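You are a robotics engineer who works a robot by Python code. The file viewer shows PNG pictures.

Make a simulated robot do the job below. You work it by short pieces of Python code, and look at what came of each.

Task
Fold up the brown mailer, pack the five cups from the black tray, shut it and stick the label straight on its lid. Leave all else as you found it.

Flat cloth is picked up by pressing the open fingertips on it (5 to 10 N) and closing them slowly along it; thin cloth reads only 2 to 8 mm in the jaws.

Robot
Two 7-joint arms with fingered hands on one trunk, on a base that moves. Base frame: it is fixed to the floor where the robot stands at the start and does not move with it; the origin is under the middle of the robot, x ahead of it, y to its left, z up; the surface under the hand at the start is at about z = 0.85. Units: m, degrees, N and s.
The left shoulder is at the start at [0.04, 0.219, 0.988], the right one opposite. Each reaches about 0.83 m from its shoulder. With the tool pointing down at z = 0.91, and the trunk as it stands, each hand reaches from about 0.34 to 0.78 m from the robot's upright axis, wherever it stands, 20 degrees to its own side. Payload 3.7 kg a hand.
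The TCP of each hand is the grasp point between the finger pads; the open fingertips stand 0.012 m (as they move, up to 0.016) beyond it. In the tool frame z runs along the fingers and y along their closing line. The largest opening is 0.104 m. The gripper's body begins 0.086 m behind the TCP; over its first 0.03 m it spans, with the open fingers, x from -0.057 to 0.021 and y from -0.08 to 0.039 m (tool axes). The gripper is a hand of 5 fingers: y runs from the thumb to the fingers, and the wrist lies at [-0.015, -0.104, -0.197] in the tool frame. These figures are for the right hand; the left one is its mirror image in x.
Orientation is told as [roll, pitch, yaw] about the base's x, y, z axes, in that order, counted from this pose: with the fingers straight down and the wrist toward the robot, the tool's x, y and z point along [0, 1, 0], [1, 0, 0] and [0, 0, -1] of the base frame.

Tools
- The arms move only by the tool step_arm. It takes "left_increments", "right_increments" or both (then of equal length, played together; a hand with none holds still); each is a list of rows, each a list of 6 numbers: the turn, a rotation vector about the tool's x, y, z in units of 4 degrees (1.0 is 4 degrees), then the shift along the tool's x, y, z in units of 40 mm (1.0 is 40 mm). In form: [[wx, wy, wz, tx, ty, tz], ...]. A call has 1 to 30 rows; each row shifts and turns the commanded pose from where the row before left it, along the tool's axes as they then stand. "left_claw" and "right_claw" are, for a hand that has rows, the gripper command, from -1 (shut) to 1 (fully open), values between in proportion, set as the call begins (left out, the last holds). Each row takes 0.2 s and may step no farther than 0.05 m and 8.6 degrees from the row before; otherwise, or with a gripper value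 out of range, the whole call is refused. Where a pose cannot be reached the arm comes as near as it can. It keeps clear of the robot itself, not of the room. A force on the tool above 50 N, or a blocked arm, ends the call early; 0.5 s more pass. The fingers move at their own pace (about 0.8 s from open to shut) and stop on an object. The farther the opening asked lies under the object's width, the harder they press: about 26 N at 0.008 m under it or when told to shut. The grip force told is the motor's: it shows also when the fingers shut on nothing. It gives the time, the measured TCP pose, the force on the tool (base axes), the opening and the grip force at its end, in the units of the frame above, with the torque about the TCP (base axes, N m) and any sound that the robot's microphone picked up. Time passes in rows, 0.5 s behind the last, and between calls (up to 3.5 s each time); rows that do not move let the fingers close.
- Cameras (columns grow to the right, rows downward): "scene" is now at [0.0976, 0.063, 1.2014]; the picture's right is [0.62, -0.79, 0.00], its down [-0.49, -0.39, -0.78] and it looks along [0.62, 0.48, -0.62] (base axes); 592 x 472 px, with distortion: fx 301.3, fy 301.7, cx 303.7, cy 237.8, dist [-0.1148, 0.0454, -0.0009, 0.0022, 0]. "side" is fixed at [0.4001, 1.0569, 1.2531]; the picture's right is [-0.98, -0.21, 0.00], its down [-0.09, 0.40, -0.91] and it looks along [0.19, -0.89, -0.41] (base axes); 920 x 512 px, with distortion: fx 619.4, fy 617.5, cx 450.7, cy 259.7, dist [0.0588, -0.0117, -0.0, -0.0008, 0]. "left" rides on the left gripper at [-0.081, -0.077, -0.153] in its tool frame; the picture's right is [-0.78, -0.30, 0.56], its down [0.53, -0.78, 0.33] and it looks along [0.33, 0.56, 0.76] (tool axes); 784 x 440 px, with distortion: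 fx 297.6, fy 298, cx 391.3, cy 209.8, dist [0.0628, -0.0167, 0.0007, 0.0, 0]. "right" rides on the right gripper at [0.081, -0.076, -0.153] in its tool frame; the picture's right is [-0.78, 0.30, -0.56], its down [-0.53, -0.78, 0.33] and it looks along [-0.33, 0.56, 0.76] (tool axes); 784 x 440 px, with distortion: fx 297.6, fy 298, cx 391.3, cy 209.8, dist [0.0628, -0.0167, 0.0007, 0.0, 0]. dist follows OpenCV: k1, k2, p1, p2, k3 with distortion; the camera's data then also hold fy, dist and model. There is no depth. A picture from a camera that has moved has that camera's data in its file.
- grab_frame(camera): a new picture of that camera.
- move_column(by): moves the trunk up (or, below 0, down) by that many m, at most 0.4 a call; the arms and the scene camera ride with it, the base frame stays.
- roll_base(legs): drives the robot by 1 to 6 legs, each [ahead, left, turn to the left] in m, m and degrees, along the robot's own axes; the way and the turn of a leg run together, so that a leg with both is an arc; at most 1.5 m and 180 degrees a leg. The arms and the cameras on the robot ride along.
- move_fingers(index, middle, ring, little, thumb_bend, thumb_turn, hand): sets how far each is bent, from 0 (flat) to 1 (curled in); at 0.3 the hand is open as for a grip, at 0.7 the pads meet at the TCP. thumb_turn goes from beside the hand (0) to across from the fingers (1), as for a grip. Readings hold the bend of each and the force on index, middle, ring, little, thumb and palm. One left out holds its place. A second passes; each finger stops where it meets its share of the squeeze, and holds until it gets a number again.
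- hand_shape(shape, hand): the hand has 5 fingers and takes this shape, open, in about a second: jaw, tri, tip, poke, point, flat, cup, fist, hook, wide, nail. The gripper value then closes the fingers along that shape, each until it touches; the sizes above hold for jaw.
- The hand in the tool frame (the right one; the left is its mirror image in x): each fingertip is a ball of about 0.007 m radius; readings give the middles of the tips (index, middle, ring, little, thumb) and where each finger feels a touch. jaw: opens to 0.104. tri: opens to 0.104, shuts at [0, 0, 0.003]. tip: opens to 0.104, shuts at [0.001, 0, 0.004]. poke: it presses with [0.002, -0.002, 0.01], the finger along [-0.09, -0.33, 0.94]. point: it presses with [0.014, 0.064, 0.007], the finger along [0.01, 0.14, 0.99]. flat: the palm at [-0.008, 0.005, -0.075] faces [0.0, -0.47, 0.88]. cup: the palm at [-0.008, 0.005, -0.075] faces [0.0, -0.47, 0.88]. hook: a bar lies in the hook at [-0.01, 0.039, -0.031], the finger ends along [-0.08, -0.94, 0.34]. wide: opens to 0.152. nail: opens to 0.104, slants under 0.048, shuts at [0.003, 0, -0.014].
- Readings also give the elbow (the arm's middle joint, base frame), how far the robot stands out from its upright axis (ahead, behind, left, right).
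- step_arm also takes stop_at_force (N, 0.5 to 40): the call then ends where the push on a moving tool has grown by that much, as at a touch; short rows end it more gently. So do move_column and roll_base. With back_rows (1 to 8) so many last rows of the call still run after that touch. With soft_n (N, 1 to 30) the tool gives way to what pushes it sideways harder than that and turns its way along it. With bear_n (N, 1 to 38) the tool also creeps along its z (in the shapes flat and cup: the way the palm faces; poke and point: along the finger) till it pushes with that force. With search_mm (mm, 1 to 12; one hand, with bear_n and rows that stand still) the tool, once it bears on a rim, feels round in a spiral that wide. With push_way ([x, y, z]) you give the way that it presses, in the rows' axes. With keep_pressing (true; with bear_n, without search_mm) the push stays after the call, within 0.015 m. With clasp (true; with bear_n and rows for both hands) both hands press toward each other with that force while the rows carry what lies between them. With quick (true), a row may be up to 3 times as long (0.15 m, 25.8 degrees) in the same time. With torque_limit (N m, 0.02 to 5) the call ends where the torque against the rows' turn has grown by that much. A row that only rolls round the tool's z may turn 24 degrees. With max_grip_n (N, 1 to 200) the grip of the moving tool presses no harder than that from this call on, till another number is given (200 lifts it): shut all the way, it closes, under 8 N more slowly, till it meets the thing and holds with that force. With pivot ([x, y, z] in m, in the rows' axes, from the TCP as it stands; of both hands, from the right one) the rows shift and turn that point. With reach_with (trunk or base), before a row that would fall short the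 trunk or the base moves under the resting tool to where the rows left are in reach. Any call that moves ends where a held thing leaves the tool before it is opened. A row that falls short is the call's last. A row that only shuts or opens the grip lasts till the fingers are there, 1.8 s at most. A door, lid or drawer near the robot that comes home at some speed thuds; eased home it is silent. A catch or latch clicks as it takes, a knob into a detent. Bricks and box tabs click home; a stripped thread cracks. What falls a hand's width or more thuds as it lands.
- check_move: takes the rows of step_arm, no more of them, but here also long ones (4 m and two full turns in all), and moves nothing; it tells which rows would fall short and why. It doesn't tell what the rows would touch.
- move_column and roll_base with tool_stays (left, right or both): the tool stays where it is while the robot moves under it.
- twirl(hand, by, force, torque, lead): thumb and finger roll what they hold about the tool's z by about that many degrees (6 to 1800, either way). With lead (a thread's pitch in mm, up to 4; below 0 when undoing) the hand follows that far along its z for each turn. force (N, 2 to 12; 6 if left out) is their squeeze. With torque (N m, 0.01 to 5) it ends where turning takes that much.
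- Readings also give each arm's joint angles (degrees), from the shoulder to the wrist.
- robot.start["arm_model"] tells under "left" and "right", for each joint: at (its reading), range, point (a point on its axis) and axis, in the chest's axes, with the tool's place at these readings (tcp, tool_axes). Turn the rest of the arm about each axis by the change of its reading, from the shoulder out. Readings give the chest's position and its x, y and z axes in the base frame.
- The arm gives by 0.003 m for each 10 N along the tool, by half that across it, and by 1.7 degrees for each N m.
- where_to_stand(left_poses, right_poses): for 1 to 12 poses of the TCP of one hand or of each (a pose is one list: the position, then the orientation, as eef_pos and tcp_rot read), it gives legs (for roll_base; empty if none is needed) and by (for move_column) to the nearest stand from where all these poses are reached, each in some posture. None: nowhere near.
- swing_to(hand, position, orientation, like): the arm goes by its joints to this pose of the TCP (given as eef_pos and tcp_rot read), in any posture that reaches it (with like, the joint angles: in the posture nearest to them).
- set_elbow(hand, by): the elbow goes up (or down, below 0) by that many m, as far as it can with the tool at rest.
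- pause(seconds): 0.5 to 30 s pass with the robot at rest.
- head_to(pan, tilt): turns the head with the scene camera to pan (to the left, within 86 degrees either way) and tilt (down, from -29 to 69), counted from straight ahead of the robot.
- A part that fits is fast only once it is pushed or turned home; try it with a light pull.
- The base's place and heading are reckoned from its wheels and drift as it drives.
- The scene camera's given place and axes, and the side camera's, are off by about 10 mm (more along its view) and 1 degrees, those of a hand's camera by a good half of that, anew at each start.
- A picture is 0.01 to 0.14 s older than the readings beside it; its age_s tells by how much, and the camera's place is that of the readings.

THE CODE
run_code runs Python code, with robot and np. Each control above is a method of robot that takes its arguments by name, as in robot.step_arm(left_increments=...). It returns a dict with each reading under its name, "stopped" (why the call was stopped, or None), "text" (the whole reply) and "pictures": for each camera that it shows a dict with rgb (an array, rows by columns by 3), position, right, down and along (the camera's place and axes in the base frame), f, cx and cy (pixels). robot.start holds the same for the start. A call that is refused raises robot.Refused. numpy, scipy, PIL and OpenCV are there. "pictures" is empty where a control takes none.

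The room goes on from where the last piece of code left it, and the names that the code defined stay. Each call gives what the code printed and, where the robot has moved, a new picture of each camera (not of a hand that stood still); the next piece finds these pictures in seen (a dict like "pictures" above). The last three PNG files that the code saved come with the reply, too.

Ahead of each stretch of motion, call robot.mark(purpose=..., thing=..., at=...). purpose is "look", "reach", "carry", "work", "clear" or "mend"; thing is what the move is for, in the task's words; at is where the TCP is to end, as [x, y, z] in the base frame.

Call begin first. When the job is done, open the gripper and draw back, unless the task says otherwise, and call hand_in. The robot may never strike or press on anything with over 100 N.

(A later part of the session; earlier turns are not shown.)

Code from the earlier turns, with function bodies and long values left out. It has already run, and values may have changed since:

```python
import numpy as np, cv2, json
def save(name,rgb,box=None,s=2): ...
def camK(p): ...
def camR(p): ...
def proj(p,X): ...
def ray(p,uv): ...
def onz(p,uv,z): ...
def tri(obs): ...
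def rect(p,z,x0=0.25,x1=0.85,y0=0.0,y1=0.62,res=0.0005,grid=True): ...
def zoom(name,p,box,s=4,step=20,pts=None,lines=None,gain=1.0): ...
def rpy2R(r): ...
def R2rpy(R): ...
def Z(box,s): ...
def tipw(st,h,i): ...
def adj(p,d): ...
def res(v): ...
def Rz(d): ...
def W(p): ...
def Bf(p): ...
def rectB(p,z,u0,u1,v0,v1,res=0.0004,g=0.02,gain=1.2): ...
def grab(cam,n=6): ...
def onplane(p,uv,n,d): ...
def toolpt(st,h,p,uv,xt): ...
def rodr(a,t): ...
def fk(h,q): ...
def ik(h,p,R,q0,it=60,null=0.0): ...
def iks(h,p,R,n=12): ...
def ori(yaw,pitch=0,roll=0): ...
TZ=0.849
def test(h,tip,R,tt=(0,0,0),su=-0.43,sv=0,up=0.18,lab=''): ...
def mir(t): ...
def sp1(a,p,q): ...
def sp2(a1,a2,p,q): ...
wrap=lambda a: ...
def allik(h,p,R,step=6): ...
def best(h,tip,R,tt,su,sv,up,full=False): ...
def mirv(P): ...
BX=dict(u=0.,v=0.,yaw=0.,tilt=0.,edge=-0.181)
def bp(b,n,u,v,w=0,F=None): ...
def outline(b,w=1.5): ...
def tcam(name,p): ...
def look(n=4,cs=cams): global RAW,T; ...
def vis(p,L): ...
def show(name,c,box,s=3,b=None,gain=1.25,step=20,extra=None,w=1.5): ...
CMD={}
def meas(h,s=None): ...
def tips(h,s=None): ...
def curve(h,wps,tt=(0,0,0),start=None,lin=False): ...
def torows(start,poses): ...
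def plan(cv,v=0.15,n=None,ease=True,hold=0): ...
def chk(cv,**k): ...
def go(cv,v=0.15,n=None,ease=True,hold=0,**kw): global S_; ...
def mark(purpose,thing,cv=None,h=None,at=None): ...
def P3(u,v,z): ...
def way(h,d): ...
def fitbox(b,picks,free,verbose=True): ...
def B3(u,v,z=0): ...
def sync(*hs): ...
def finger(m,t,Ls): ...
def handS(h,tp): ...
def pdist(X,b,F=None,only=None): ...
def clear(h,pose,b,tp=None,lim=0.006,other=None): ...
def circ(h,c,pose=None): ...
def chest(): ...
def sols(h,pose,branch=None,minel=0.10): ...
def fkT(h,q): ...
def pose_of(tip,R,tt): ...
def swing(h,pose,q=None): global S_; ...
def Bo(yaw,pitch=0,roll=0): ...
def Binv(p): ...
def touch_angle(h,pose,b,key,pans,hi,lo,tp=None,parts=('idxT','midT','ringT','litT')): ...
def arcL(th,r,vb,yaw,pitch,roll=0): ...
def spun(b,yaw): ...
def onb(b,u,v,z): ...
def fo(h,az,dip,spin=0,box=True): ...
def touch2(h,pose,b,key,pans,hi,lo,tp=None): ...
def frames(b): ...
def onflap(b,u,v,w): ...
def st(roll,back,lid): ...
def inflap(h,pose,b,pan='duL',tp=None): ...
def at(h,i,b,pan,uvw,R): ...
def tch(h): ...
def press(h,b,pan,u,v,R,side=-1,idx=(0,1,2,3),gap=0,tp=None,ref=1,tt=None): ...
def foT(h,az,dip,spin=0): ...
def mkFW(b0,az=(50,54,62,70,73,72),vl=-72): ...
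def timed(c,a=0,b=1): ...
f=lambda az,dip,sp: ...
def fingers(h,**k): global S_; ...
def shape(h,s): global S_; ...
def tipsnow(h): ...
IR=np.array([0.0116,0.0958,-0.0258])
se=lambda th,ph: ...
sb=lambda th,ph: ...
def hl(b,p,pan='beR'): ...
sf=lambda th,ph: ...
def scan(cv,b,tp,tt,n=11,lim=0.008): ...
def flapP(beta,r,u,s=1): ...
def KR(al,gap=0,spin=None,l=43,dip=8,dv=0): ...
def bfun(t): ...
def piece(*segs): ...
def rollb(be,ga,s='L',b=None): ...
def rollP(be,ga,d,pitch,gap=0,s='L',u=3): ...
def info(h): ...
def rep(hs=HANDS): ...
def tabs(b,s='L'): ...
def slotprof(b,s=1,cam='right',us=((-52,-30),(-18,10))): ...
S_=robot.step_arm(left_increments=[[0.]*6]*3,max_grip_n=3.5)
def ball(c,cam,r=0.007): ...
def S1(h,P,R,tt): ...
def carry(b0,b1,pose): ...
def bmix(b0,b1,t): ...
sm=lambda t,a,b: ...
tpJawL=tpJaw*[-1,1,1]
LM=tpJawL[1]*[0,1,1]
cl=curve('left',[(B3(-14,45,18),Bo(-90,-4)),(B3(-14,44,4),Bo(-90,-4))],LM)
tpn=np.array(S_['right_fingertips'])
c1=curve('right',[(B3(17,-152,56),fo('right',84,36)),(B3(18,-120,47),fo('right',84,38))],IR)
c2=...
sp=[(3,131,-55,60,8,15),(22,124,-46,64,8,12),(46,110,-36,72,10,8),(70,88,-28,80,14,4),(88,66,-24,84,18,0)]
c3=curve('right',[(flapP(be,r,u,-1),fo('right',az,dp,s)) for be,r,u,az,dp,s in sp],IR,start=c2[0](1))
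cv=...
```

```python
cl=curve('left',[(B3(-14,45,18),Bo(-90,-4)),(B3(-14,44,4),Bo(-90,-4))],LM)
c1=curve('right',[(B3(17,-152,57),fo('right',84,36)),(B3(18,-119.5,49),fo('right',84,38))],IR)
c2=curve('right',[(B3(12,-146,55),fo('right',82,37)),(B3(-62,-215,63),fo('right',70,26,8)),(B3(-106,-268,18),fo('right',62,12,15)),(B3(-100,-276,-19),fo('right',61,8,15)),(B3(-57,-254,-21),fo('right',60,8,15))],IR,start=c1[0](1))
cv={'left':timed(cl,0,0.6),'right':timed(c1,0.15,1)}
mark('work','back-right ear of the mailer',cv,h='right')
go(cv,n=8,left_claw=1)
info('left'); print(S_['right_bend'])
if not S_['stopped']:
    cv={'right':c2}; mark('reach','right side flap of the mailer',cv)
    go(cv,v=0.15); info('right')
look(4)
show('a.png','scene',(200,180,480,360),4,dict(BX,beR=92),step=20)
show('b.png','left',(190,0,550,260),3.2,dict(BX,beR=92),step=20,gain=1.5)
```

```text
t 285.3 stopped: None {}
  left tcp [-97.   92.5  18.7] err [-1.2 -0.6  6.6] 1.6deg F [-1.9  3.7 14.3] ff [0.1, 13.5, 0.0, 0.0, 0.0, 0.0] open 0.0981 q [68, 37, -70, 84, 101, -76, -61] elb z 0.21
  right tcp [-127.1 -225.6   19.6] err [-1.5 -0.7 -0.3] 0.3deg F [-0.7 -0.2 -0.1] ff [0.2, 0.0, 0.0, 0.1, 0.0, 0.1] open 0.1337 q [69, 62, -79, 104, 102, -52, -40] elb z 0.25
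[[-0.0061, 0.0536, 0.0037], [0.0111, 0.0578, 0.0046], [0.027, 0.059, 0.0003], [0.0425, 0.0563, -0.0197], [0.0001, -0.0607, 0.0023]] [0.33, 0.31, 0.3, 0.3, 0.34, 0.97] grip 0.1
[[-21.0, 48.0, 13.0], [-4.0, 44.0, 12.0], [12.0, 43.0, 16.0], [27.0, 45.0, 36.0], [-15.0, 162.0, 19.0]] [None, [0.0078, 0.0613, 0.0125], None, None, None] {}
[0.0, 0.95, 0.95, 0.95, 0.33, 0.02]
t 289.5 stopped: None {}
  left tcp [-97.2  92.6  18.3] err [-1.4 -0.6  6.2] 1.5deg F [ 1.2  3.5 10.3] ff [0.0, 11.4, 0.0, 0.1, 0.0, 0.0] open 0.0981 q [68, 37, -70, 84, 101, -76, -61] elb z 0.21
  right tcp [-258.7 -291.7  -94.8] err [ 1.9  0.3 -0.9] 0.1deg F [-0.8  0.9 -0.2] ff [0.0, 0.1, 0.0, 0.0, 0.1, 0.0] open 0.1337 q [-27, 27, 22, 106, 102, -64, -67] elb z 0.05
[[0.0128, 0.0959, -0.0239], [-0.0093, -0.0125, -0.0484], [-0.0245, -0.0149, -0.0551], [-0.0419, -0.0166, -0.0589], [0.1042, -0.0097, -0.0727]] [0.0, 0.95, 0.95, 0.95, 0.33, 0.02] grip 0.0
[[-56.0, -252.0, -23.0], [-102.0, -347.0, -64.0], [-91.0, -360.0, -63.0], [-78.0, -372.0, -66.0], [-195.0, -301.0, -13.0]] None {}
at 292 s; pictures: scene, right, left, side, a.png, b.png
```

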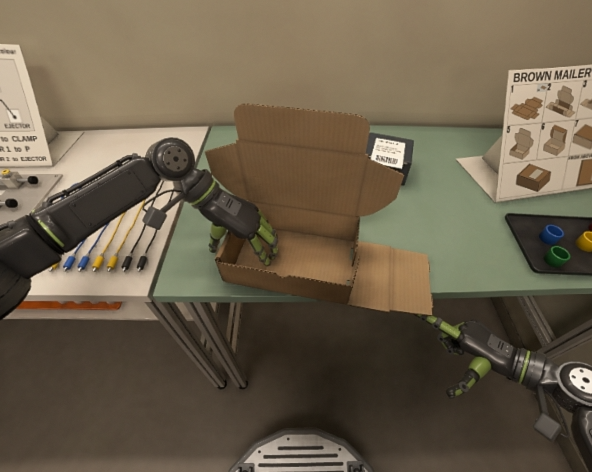

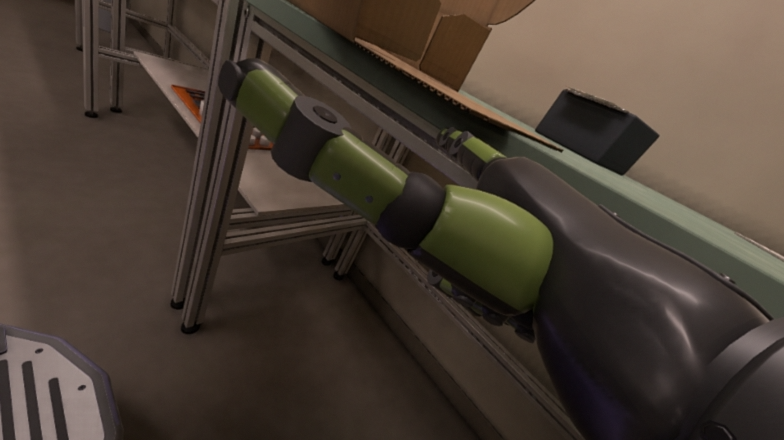

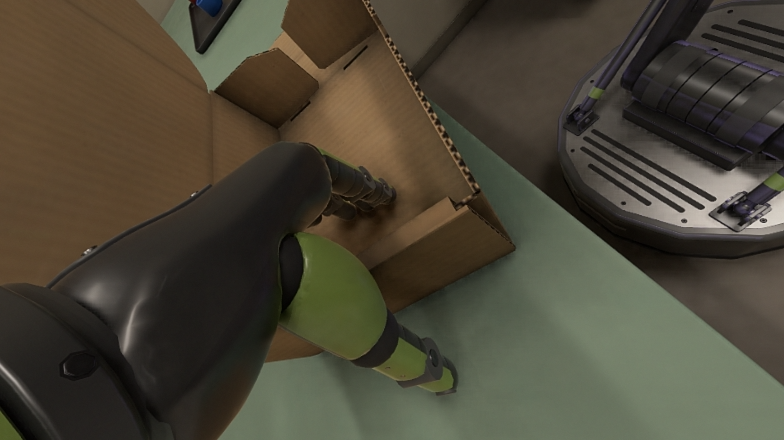

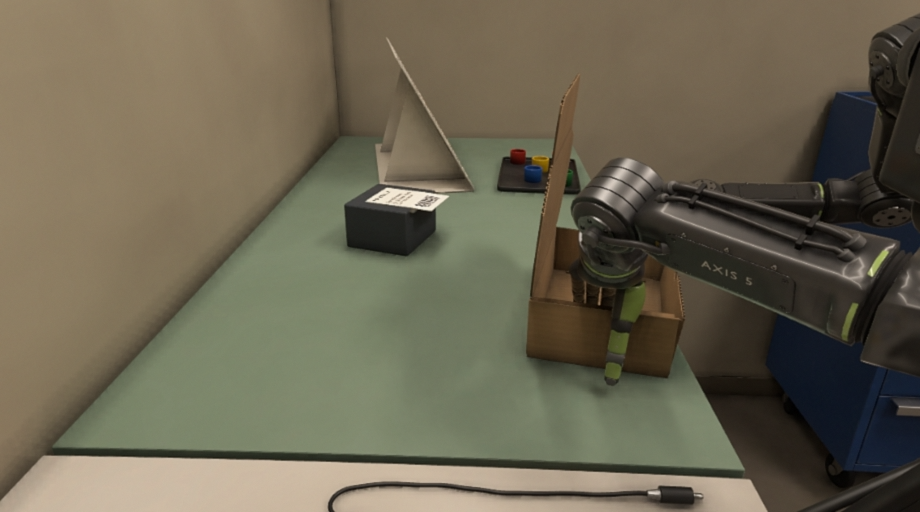

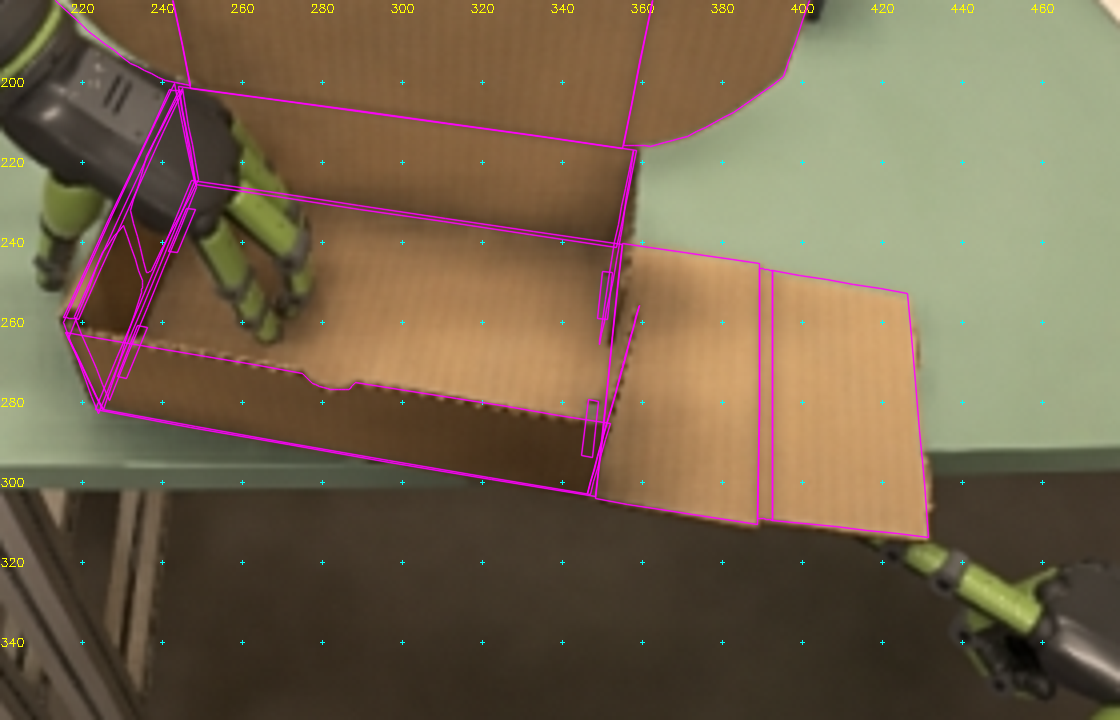

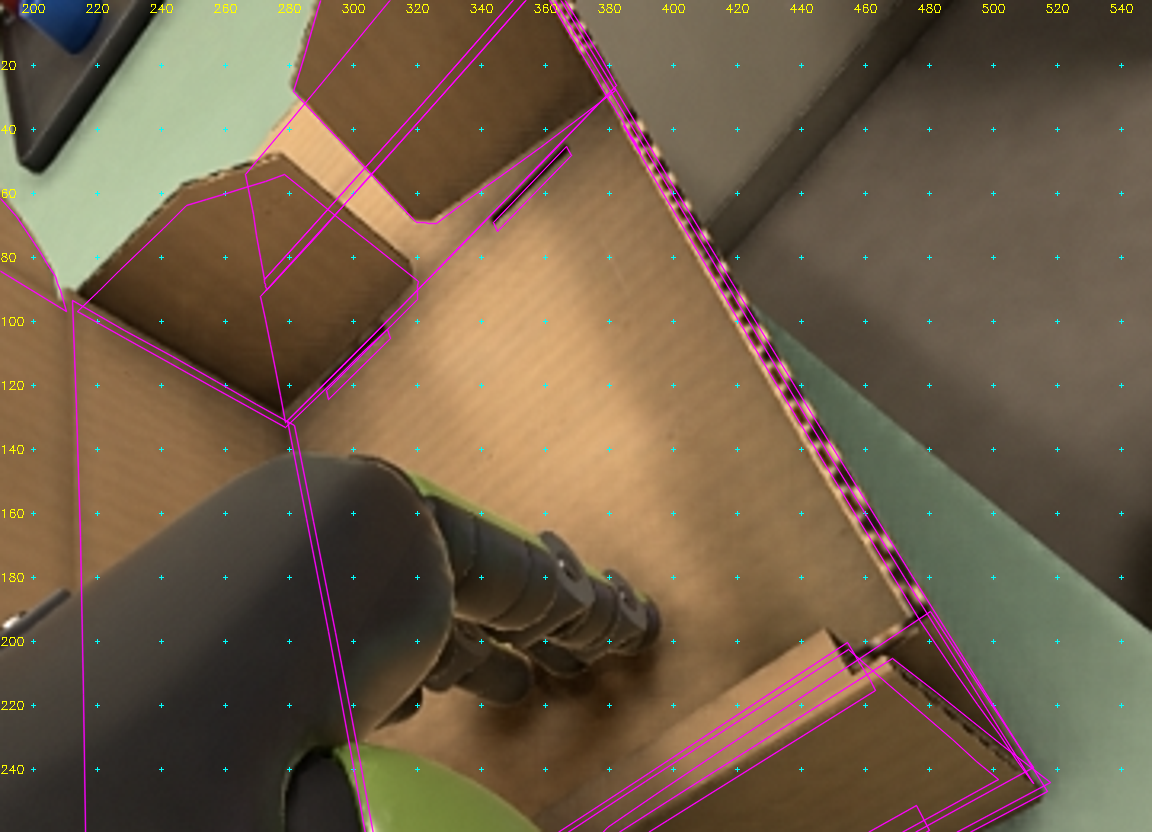

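```python
BX.update(beR=88)
tpn=np.array(S_['right_fingertips']); print(np.round((Bf(S_['right_elbow'])-[0,0,TZ])*1e3) if False else S_['right_elbow'])
sp=[(3,131,-55,60,8,15),(22,128,-49,63,7,12),(46,127,-39,71,6,8),(70,127,-28,82,4,4),(88,127,-20,90,2,0)]
c3=curve('right',[(flapP(be,r,u,-1),fo('right',az,dp,s)) for be,r,u,az,dp,s in sp],IR)
ok=True
for t in np.linspace(0,1,11):
    ps=c3[0](t); a=touch2('right',ps,BX,'outR',['outR','topR','inR'],120,-5,tpn); cc=clear('right',ps,dict(BX,outR=a[0] if a else 0,beR=90,feR=90),tpn,0.012)
    s=sols('right',ps,False,minel=-1)[0]
    print('%.1f'%t,np.round(Binv(ps[0]+ps[1]@IR)),a,cc,round(s[0]),np.round(((ps[0]+ps[1]@[-0.015,-0.104,-0.197])-[0,0,TZ])*1e3))
    if any(k.split('/')[0] not in('idx','idxT') and v<3 for k,v in cc.items()): ok=False
print(ok)
if ok:
    cv={'right':c3}; mark('work','right side wall of the mailer',cv)
    go(cv,v=0.11); info('right')
    look(4)
    show('a.png','scene',(200,120,480,340),4,dict(BX,outR=88),step=20)
```

```text
[-0.1145, -0.1464, 0.8942]
0.0 [ -57. -254.  -21.] (-2.0, 'idx', 'inR', [-69, -278, -6]) {'idx/inR': -2, 'idxT/inR': 1} 38 [-361. -461.   11.]
0.1 [ -55. -252.    0.] (6.0, 'idx', 'inR', [-67, -276, -7]) {'idx/inR': -2, 'idxT/inR': 0} 34 [-359. -460.   32.]
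0.2 [ -52. -248.   21.] (14.0, 'idx', 'inR', [-64, -275, -8]) {'idx/inR': -2, 'idxT/inR': -2} 32 [-350. -461.   52.]
0.3 [ -49. -243.   41.] (22.0, 'idx', 'inR', [-55, -263, -7]) {'idx/inR': -2, 'idxT/inR': -2} 31 [-340. -460.   70.]
0.4 [ -45. -234.   60.] (31.0, 'idx', 'inR', [-51, -263, -9]) {'idx/inR': -1, 'idxT/inR': -1} 30 [-322. -460.   88.]
0.5 [ -41. -222.   78.] (40.0, 'idxT', 'inR', [-42, -246, -7]) {'idx/inR': 1, 'idxT/inR': -2} 30 [-303. -456.  105.]
0.6 [ -37. -209.   93.] (50.0, 'idxT', 'inR', [-38, -246, -9]) {'idx/inR': 6, 'idxT/inR': 0} 32 [-281. -451.  118.]
0.7 [ -33. -192.  107.] (59.0, 'idxT', 'inR', [-34, -246, -7]) {'idx/inR': 7, 'idxT/inR': -2} 34 [-255. -443.  129.]
0.8 [ -28. -174.  117.] (69.0, 'idxT', 'inR', [-29, -246, -8]) {'idx/inR': 11, 'idxT/inR': -1} 37 [-228. -431.  136.]
0.9 [ -24. -155.  124.] (78.0, 'idxT', 'inR', [-25, -246, -8]) {'idxT/inR': -1} 40 [-202. -417.  139.]
1.0 [ -20. -134.  128.] (88.0, 'idxT', 'inR', [-21, -246, -9]) {'idxT/inR': 0} 44 [-174. -401.  140.]
True
t 294.2 stopped: None {}
  left tcp [-97.6  91.3  17.4] err [-1.8 -1.9  5.3] 1.5deg F [ 0.4  1.7 10.3] ff [0.5, 10.0, 0.1, 0.0, 0.0, 0.1] open 0.0981 q [68, 36, -70, 84, 101, -76, -61] elb z 0.20
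  right tcp [-149.3 -199.4   49.2] err [-0.4 -1.   0.4] 0.1deg F [ 0.1 -0.6  0.4] ff [0.7, 0.0, 0.1, 0.0, 0.0, 0.0] open 0.1336 q [13, 36, -2, 100, 106, -78, -65] elb z 0.05
[[0.0122, 0.0967, -0.0253], [-0.0093, -0.0125, -0.0484], [-0.0245, -0.0149, -0.0551], [-0.0419, -0.0166, -0.0589], [0.1042, -0.0097, -0.0727]] [0.0, 0.95, 0.95, 0.95, 0.33, 0.02] grip 0.6
[[-21.0, -134.0, 129.0], [1.0, -235.0, 80.0], [16.0, -241.0, 83.0], [33.0, -244.0, 85.0], [-113.0, -247.0, 100.0]] [[0.0099, 0.1052, -0.0247], None, None, None, None] {}
at 294 s; pictures: scene, right, side, a.png
```

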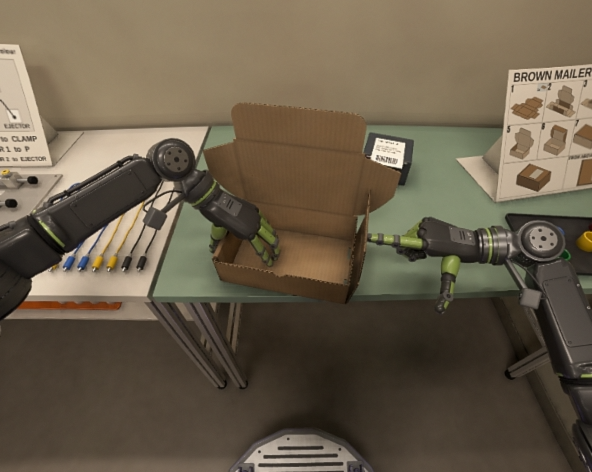

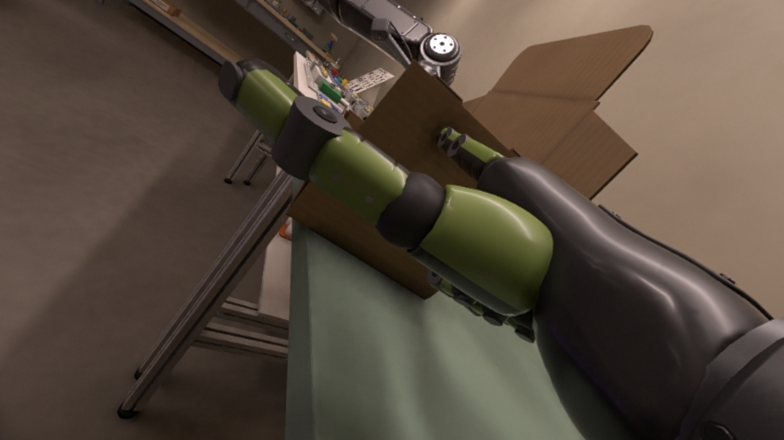

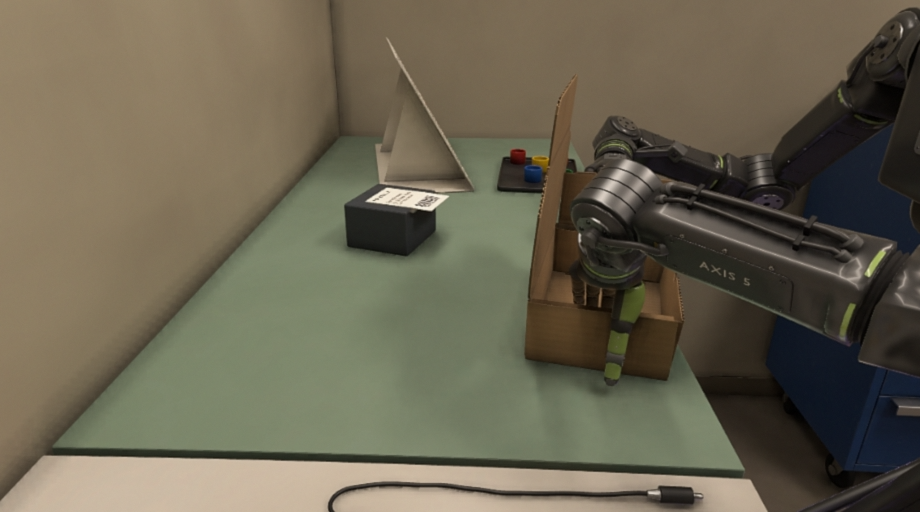

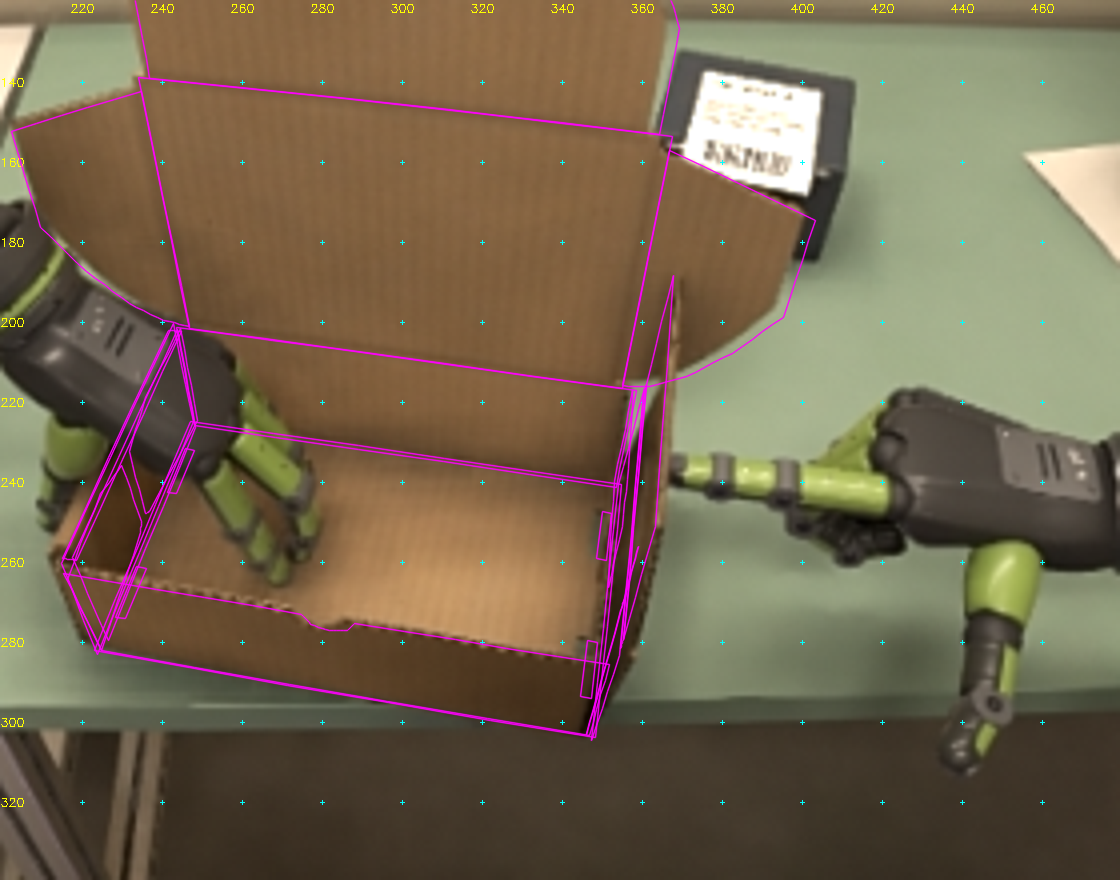

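```python
robot.mark(purpose='reach',thing='right side wall of the mailer',at=[round(float(x),4) for x in W(CMD['right'][0])])
fingers('right',index=0.37,middle=0.37,ring=0.37,little=0.37,thumb_bend=0.67,thumb_turn=1)
info('right')
look(4)
show('a.png','scene',(200,120,480,340),4,None,step=20)
show('b.png','left',(160,0,550,280),3,None,step=20,gain=1.5)
```

```text
t 296.5 stopped: None {}
  right tcp [-149.7 -199.9   48.7] err [-0.8 -1.5 -0.1] 0.2deg F [-0.4 -1.4  0.3] ff [0.9, 0.1, 0.0, 0.0, 0.1, 0.1] open 0.1179 q [13, 36, -2, 100, 106, -78, -64] elb z 0.05
[[0.0107, 0.0958, -0.024], [-0.0109, 0.0031, -0.0183], [-0.0257, -0.0015, -0.0252], [-0.0408, -0.0086, -0.0431], [0.0733, -0.0207, -0.0178]] [0.0, 0.78, 0.79, 0.86, 0.33, 0.45]
[[0.0107, 0.0958, -0.024], [-0.0109, 0.0031, -0.0183], [-0.0257, -0.0015, -0.0252], [-0.0408, -0.0086, -0.0431], [0.0733, -0.0207, -0.0178]] [0.0, 0.78, 0.79, 0.86, 0.33, 0.45] grip 0.3
[[-19.0, -135.0, 127.0], [2.0, -204.0, 65.0], [17.0, -212.0, 68.0], [32.0, -229.0, 77.0], [-82.0, -222.0, 50.0]] [[0.0095, 0.1017, -0.021], None, None, None, None] {}
at 299 s; pictures: scene, right, left, side, a.png, b.png
```

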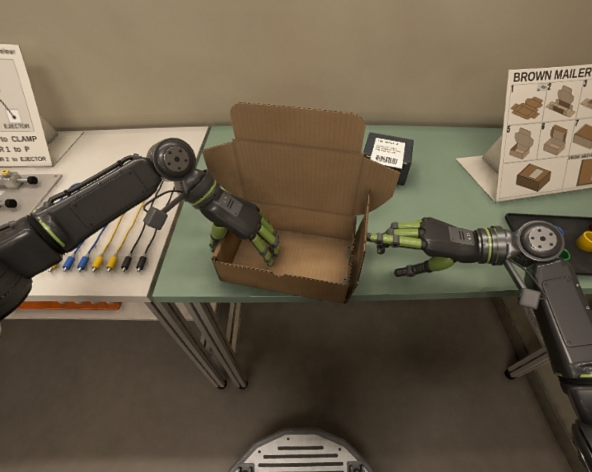

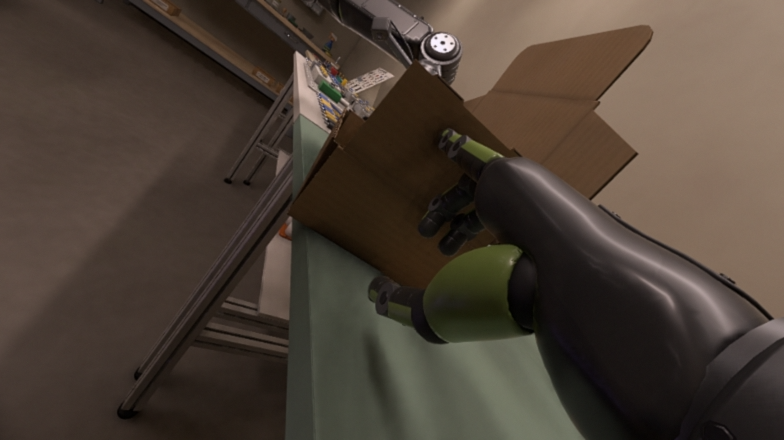

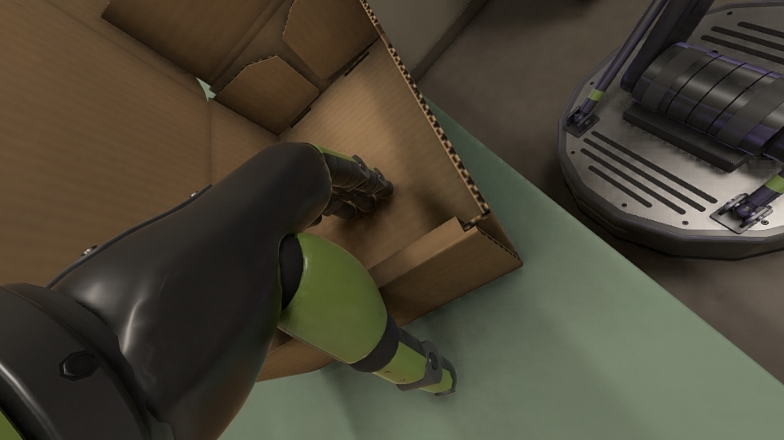

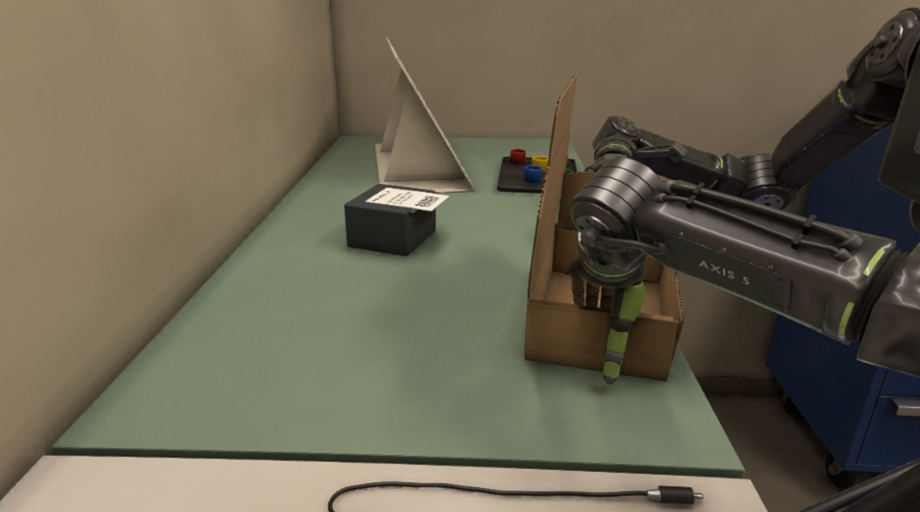

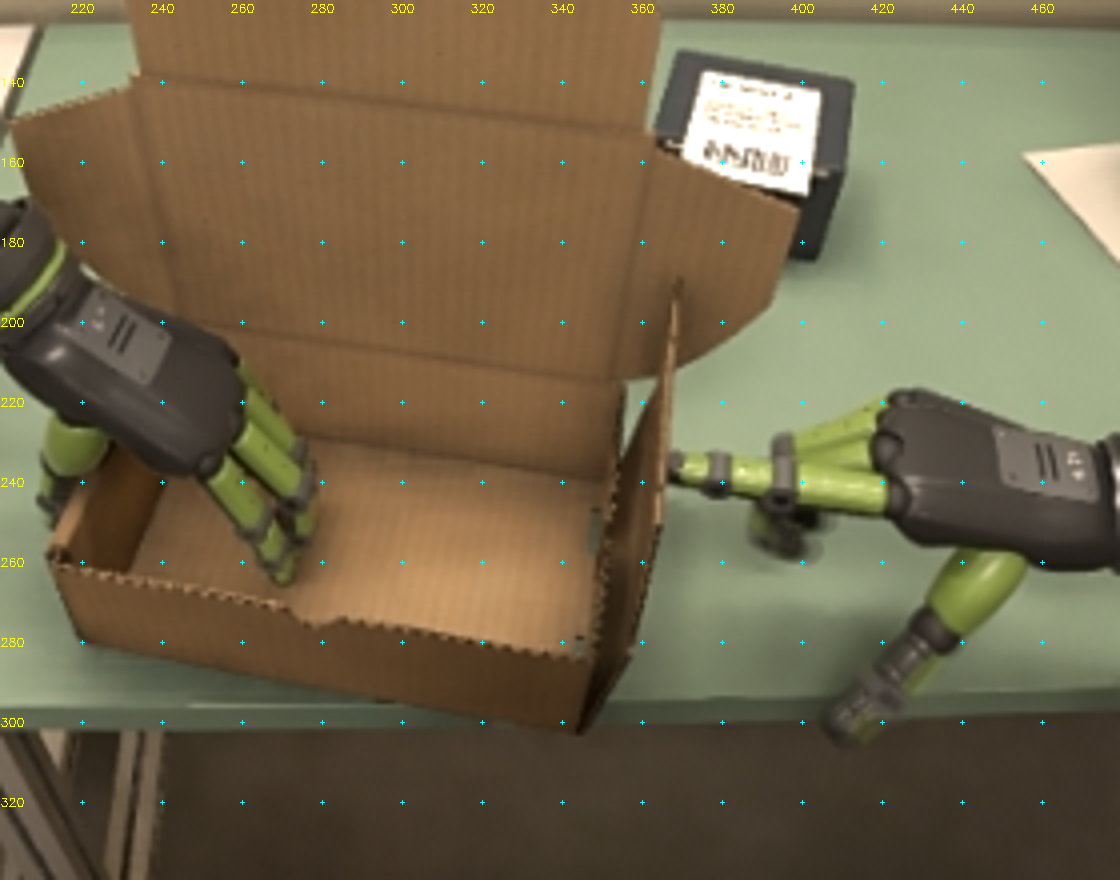

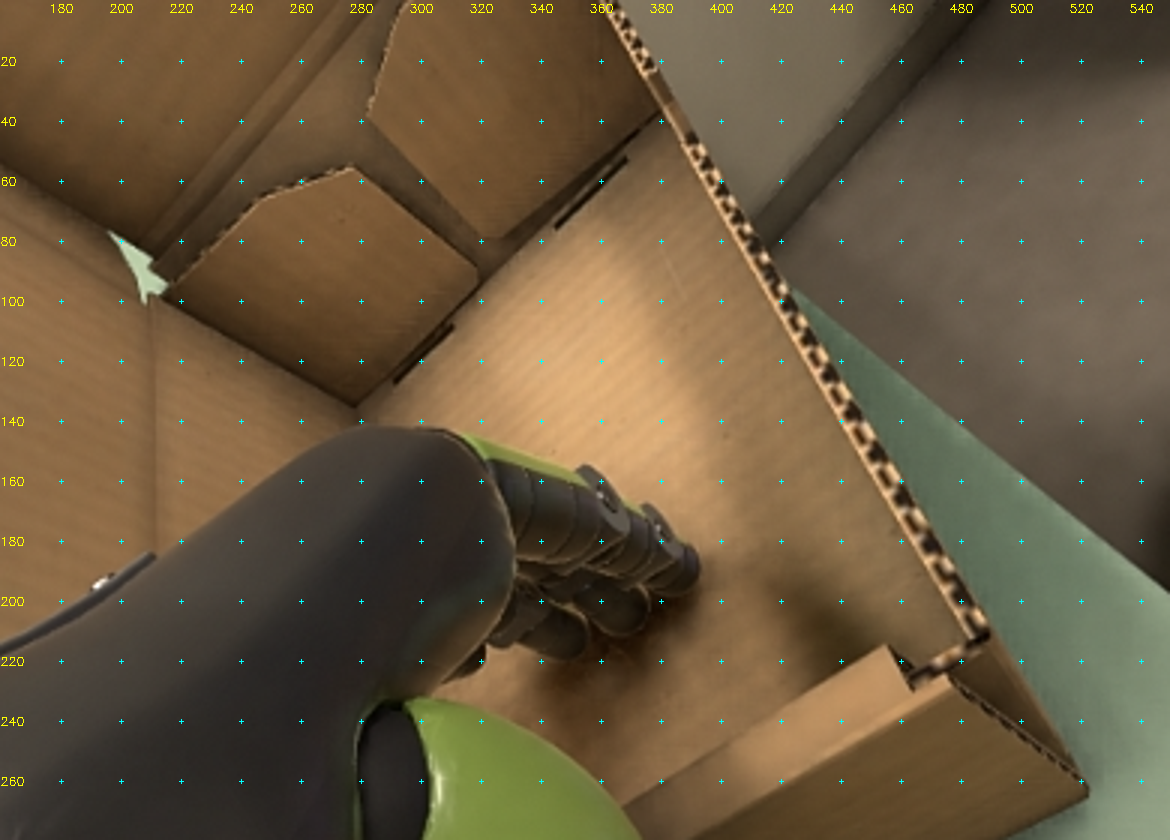

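```python
fingers('right',index=0.37)
info('right'); info('left'); rep()
look(4)
show('a.png','scene',(200,120,480,340),4,None,step=20)
show('b.png','left',(160,0,550,280),3,None,step=20,gain=1.5)
show('c.png','side',(500,220,720,400),5,None,step=20,gain=1.5)
```

```text
t 301.9 stopped: None {}
  right tcp [-149.5 -199.7   48.7] err [-0.5 -1.3 -0.1] 0.2deg F [ 0.6 -0.8  1.3] ff [0.8, 0.1, 0.0, 0.0, 0.0, 0.0] open 0.0903 q [13, 36, -2, 100, 106, -78, -64] elb z 0.05
[[0.0102, 0.0919, -0.0188], [-0.0103, 0.0498, 0.0039], [-0.0272, 0.0495, -0.0007], [-0.0504, 0.0109, -0.0229], [-0.0002, -0.0107, 0.0033]] [0.04, 0.37, 0.38, 0.7, 0.69, 1.0]
[[0.0102, 0.0919, -0.0188], [-0.0103, 0.0498, 0.0039], [-0.0272, 0.0495, -0.0007], [-0.0504, 0.0109, -0.0229], [-0.0002, -0.0107, 0.0033]] [0.04, 0.37, 0.38, 0.7, 0.69, 1.0] grip 0.3
[[-19.0, -134.0, 120.0], [2.0, -153.0, 76.0], [19.0, -157.0, 80.0], [42.0, -201.0, 73.0], [-9.0, -202.0, 40.0]] [[0.0121, 0.0983, -0.0165], None, None, None, None] {}
[[-0.0059, 0.0583, 0.0011], [0.0117, 0.0591, 0.0035], [0.027, 0.059, 0.0003], [0.0425, 0.0563, -0.0197], [0.0012, -0.0593, 0.0013]] [0.32, 0.3, 0.3, 0.3, 0.35, 0.97] grip 0.0
[[-19.0, 42.0, 15.0], [-1.0, 41.0, 12.0], [14.0, 41.0, 16.0], [29.0, 43.0, 36.0], [-12.0, 160.0, 19.0]] [None, [0.0081, 0.0622, 0.0122], None, None, None] {}
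t 301.9 stopped: None {}
  left tcp [-95.5  90.7  18.3] err [ 0.3 -2.5  6.2] 1.7deg F [-0.   0.4 12.1] ff [0.0, 12.6, 0.1, 0.1, 0.0, 0.1] open 0.0938 q [68, 36, -70, 84, 101, -76, -61] elb z 0.21
  right tcp [-149.5 -199.7   48.7] err [-0.5 -1.3 -0.1] 0.2deg F [ 0.6 -0.8  1.3] ff [0.8, 0.1, 0.0, 0.0, 0.0, 0.0] open 0.0903 q [13, 36, -2, 100, 106, -78, -64] elb z 0.05
at 304 s; pictures: scene, right, side, a.png, b.png, c.png
```

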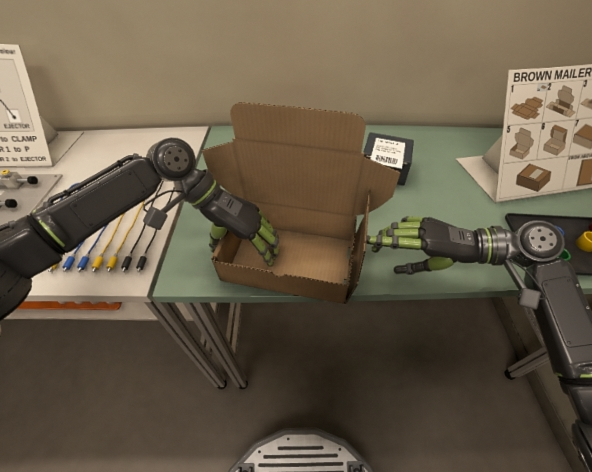

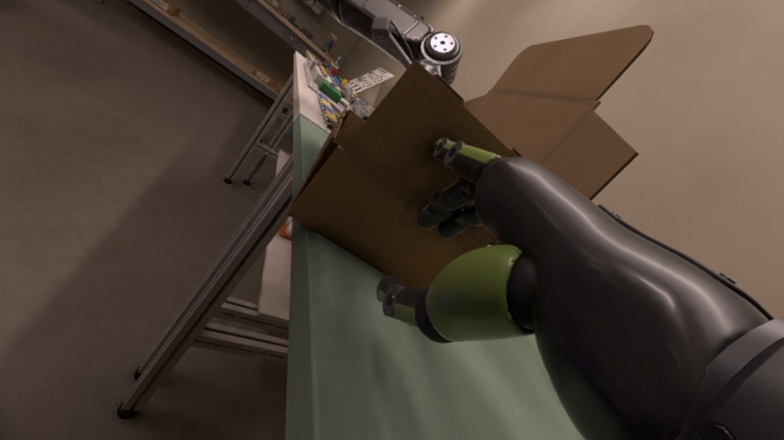

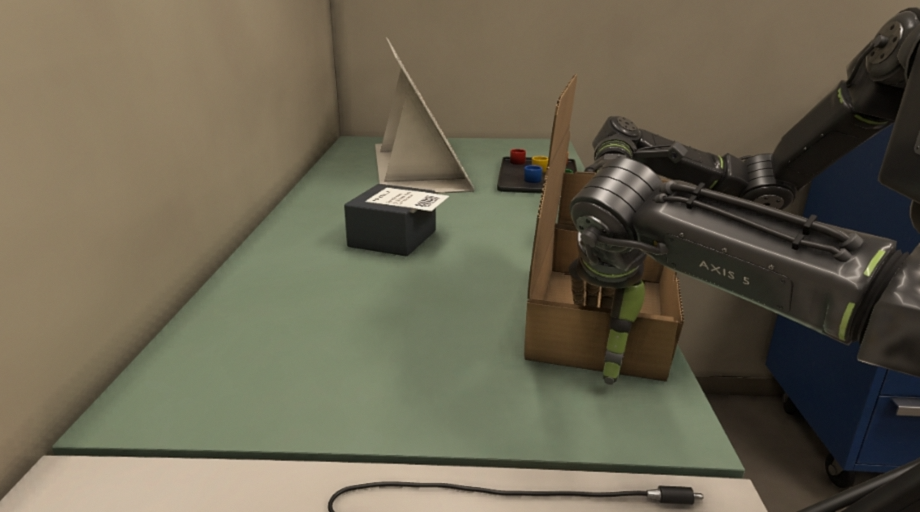

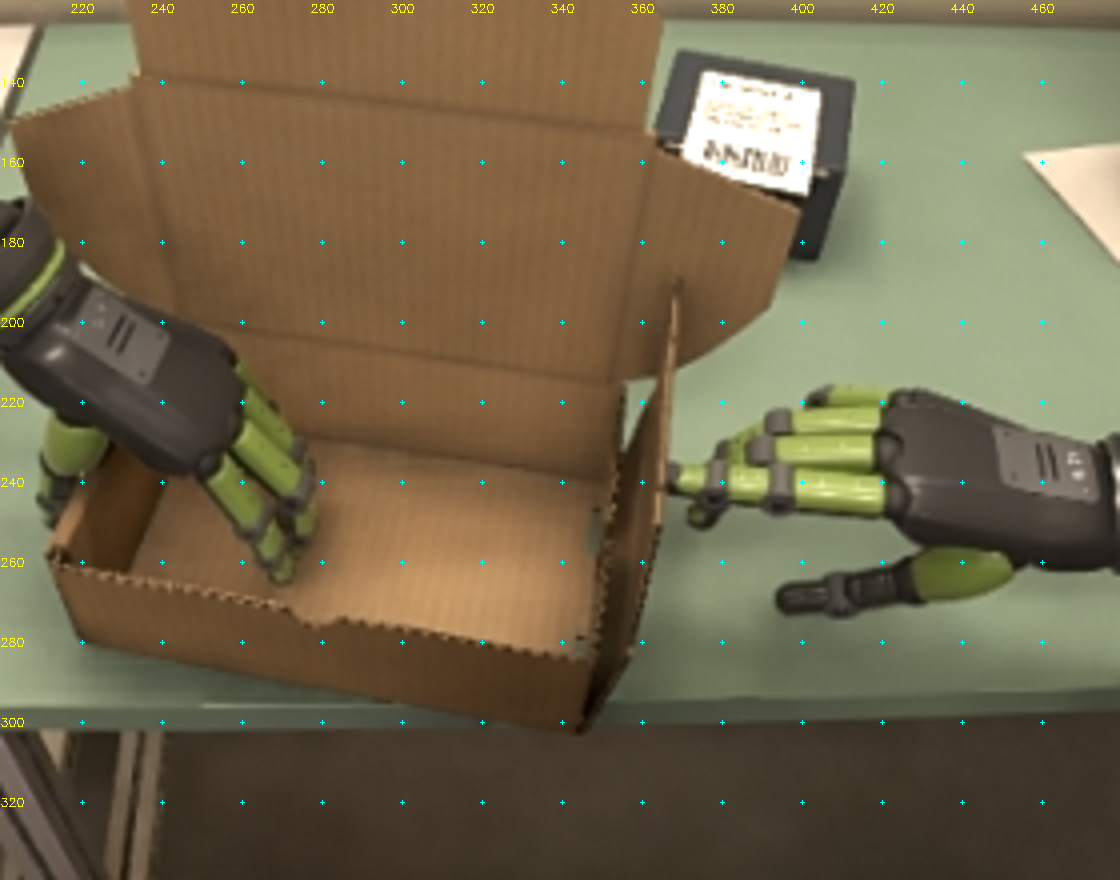

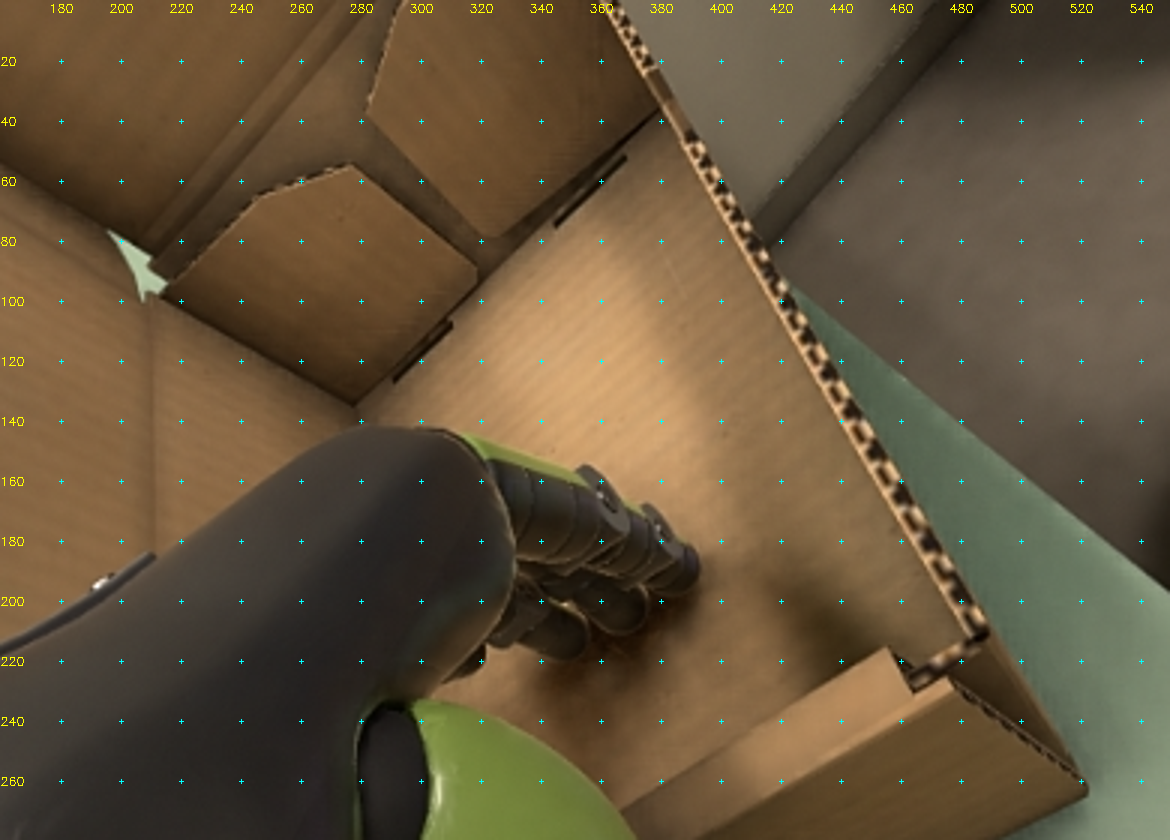

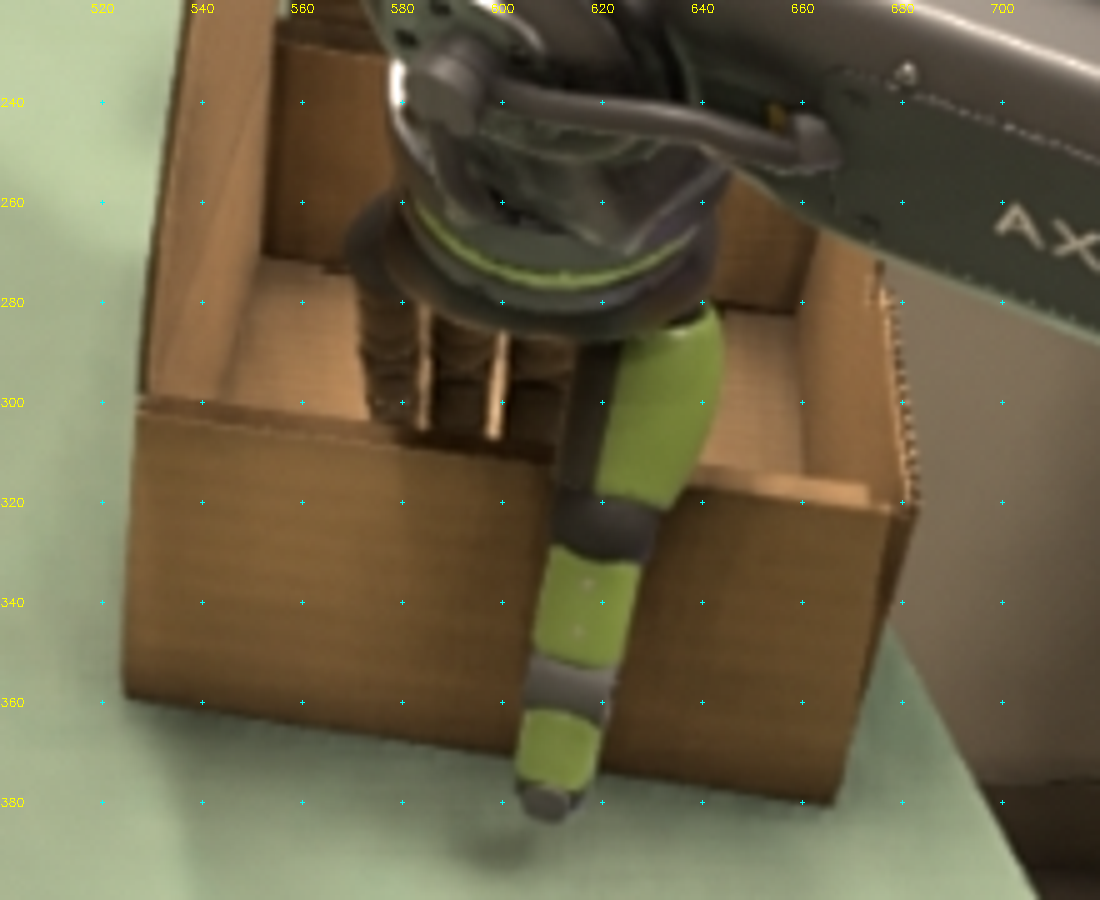

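```python
fingers('right',little=0.33)
look(4)
b=dict(BX,outR=86,topR=0,inR=0,feR=88)
picks=[('scene','base',-78.5,122,-1.5,(220.3,280)),('scene','base',-78.5,-121,-1.5,(345,303)),('scene','outR',-78,-194.7,0,(356.3,285)),
('scene','front',-150,-118,0,(347.5,284.3)),('scene','front',-150,118,0,(212.5,260.7)),('scene','back',151,-118,0,(355.5,215)),('scene','lid',302,-111,0,(363,153)),
('scene','duR',272,-175,0,(399,172)),('scene','inR',-71.3,-272.6,0,(364.5,250.5)),('scene','inR',71.3,-272.6,0,(368.5,190)),
('left','outL',-78,194.7,-1.5,(477,227)),('left','outL',-78,120.7,-1.5,(523,263)),('left','front',-150,118,0,(488,211)),
('left','feR',-132.4,-190.5,0,(282,37)),('left','beR',132.3,-191,0,(277,55)),('left','beR',82,-189,0,(319,90.5)),('left','beR',145.3,-166,0,(245.5,65)),
('left','base',-57,-114.6,1.5,(368,52)),('left','base',-25,-114.6,1.5,(344.7,75)),('left','base',25,-114.6,1.5,(310,107.5)),('left','base',57,-114.6,1.5,(291,126.5)),
('side','outL',78,120.7,-1.5,(524,359)),('side','outL',-78,120.7,-1.5,(666,380.5)),('side','outL',-78,194.7,-1.5,(677.5,322)),('side','outL',78,194.7,-1.5,(526.7,302.5))]
fitbox(b,picks,['u','v','yaw','front','back','lid','feR','beR','outL','outR','duR'])
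BX.update(b); info('right')
show('a.png','scene',(200,120,480,340),4,BX,step=20)
show('b.png','right',(270,20,560,330),3,BX,step=20,gain=1.7)
```

```text
t 307.3 stopped: None {}
  right tcp [-149.7 -199.6   50.1] err [-0.7 -1.2  1.3] 0.2deg F [-0.3  0.1  0. ] ff [0.8, 0.1, 0.0, 0.0, 0.0, 0.0] open 0.09 q [13, 36, -2, 100, 106, -78, -64] elb z 0.05
[[0.0099, 0.0906, -0.019], [-0.0103, 0.0498, 0.0039], [-0.0272, 0.0495, -0.0007], [-0.0609, 0.0223, -0.0153], [-0.0002, -0.0107, 0.0033]] [0.04, 0.37, 0.38, 0.54, 0.69, 1.0]
{'u': -0.0998, 'v': -0.0053, 'yaw': -11.5175, 'front': 84.3946, 'back': 89.168, 'lid': 5.2096, 'feR': 87.0991, 'beR': 86.1249, 'outL': 90.2847, 'outR': 86.2081, 'duR': -1.8356} [-0.1  2.3  0.2  1.3 -2.8 -2.4  0.9  1.1 -0.   1.7  0.5  0.5  1.2  0.1
  1.1 -0.   0.2  0.2  0.6 -1.8 -1.6  1.5  2.7  0.4 -0.6 -0.4 -0.1  0.
 -0.4 -0.3 -0.3 -0.1  0.9  1.1  0.9  0.3  0.4  1.2  1.4  2.1  0.7  2.3
  1.2 -1.1  2.2 -1.7  0.7 -2.4  1.7 -1.2]
[[0.0099, 0.0906, -0.019], [-0.0103, 0.0498, 0.0039], [-0.0272, 0.0495, -0.0007], [-0.0609, 0.0223, -0.0153], [-0.0002, -0.0107, 0.0033]] [0.04, 0.37, 0.38, 0.54, 0.69, 1.0] grip 0.4
[[-20.0, -140.0, 121.0], [0.0, -159.0, 78.0], [17.0, -162.0, 81.0], [51.0, -192.0, 76.0], [-10.0, -207.0, 41.0]] [[0.0122, 0.0995, -0.0171], None, None, None, None] {}
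at 309 s; pictures: scene, side, a.png, b.png
```

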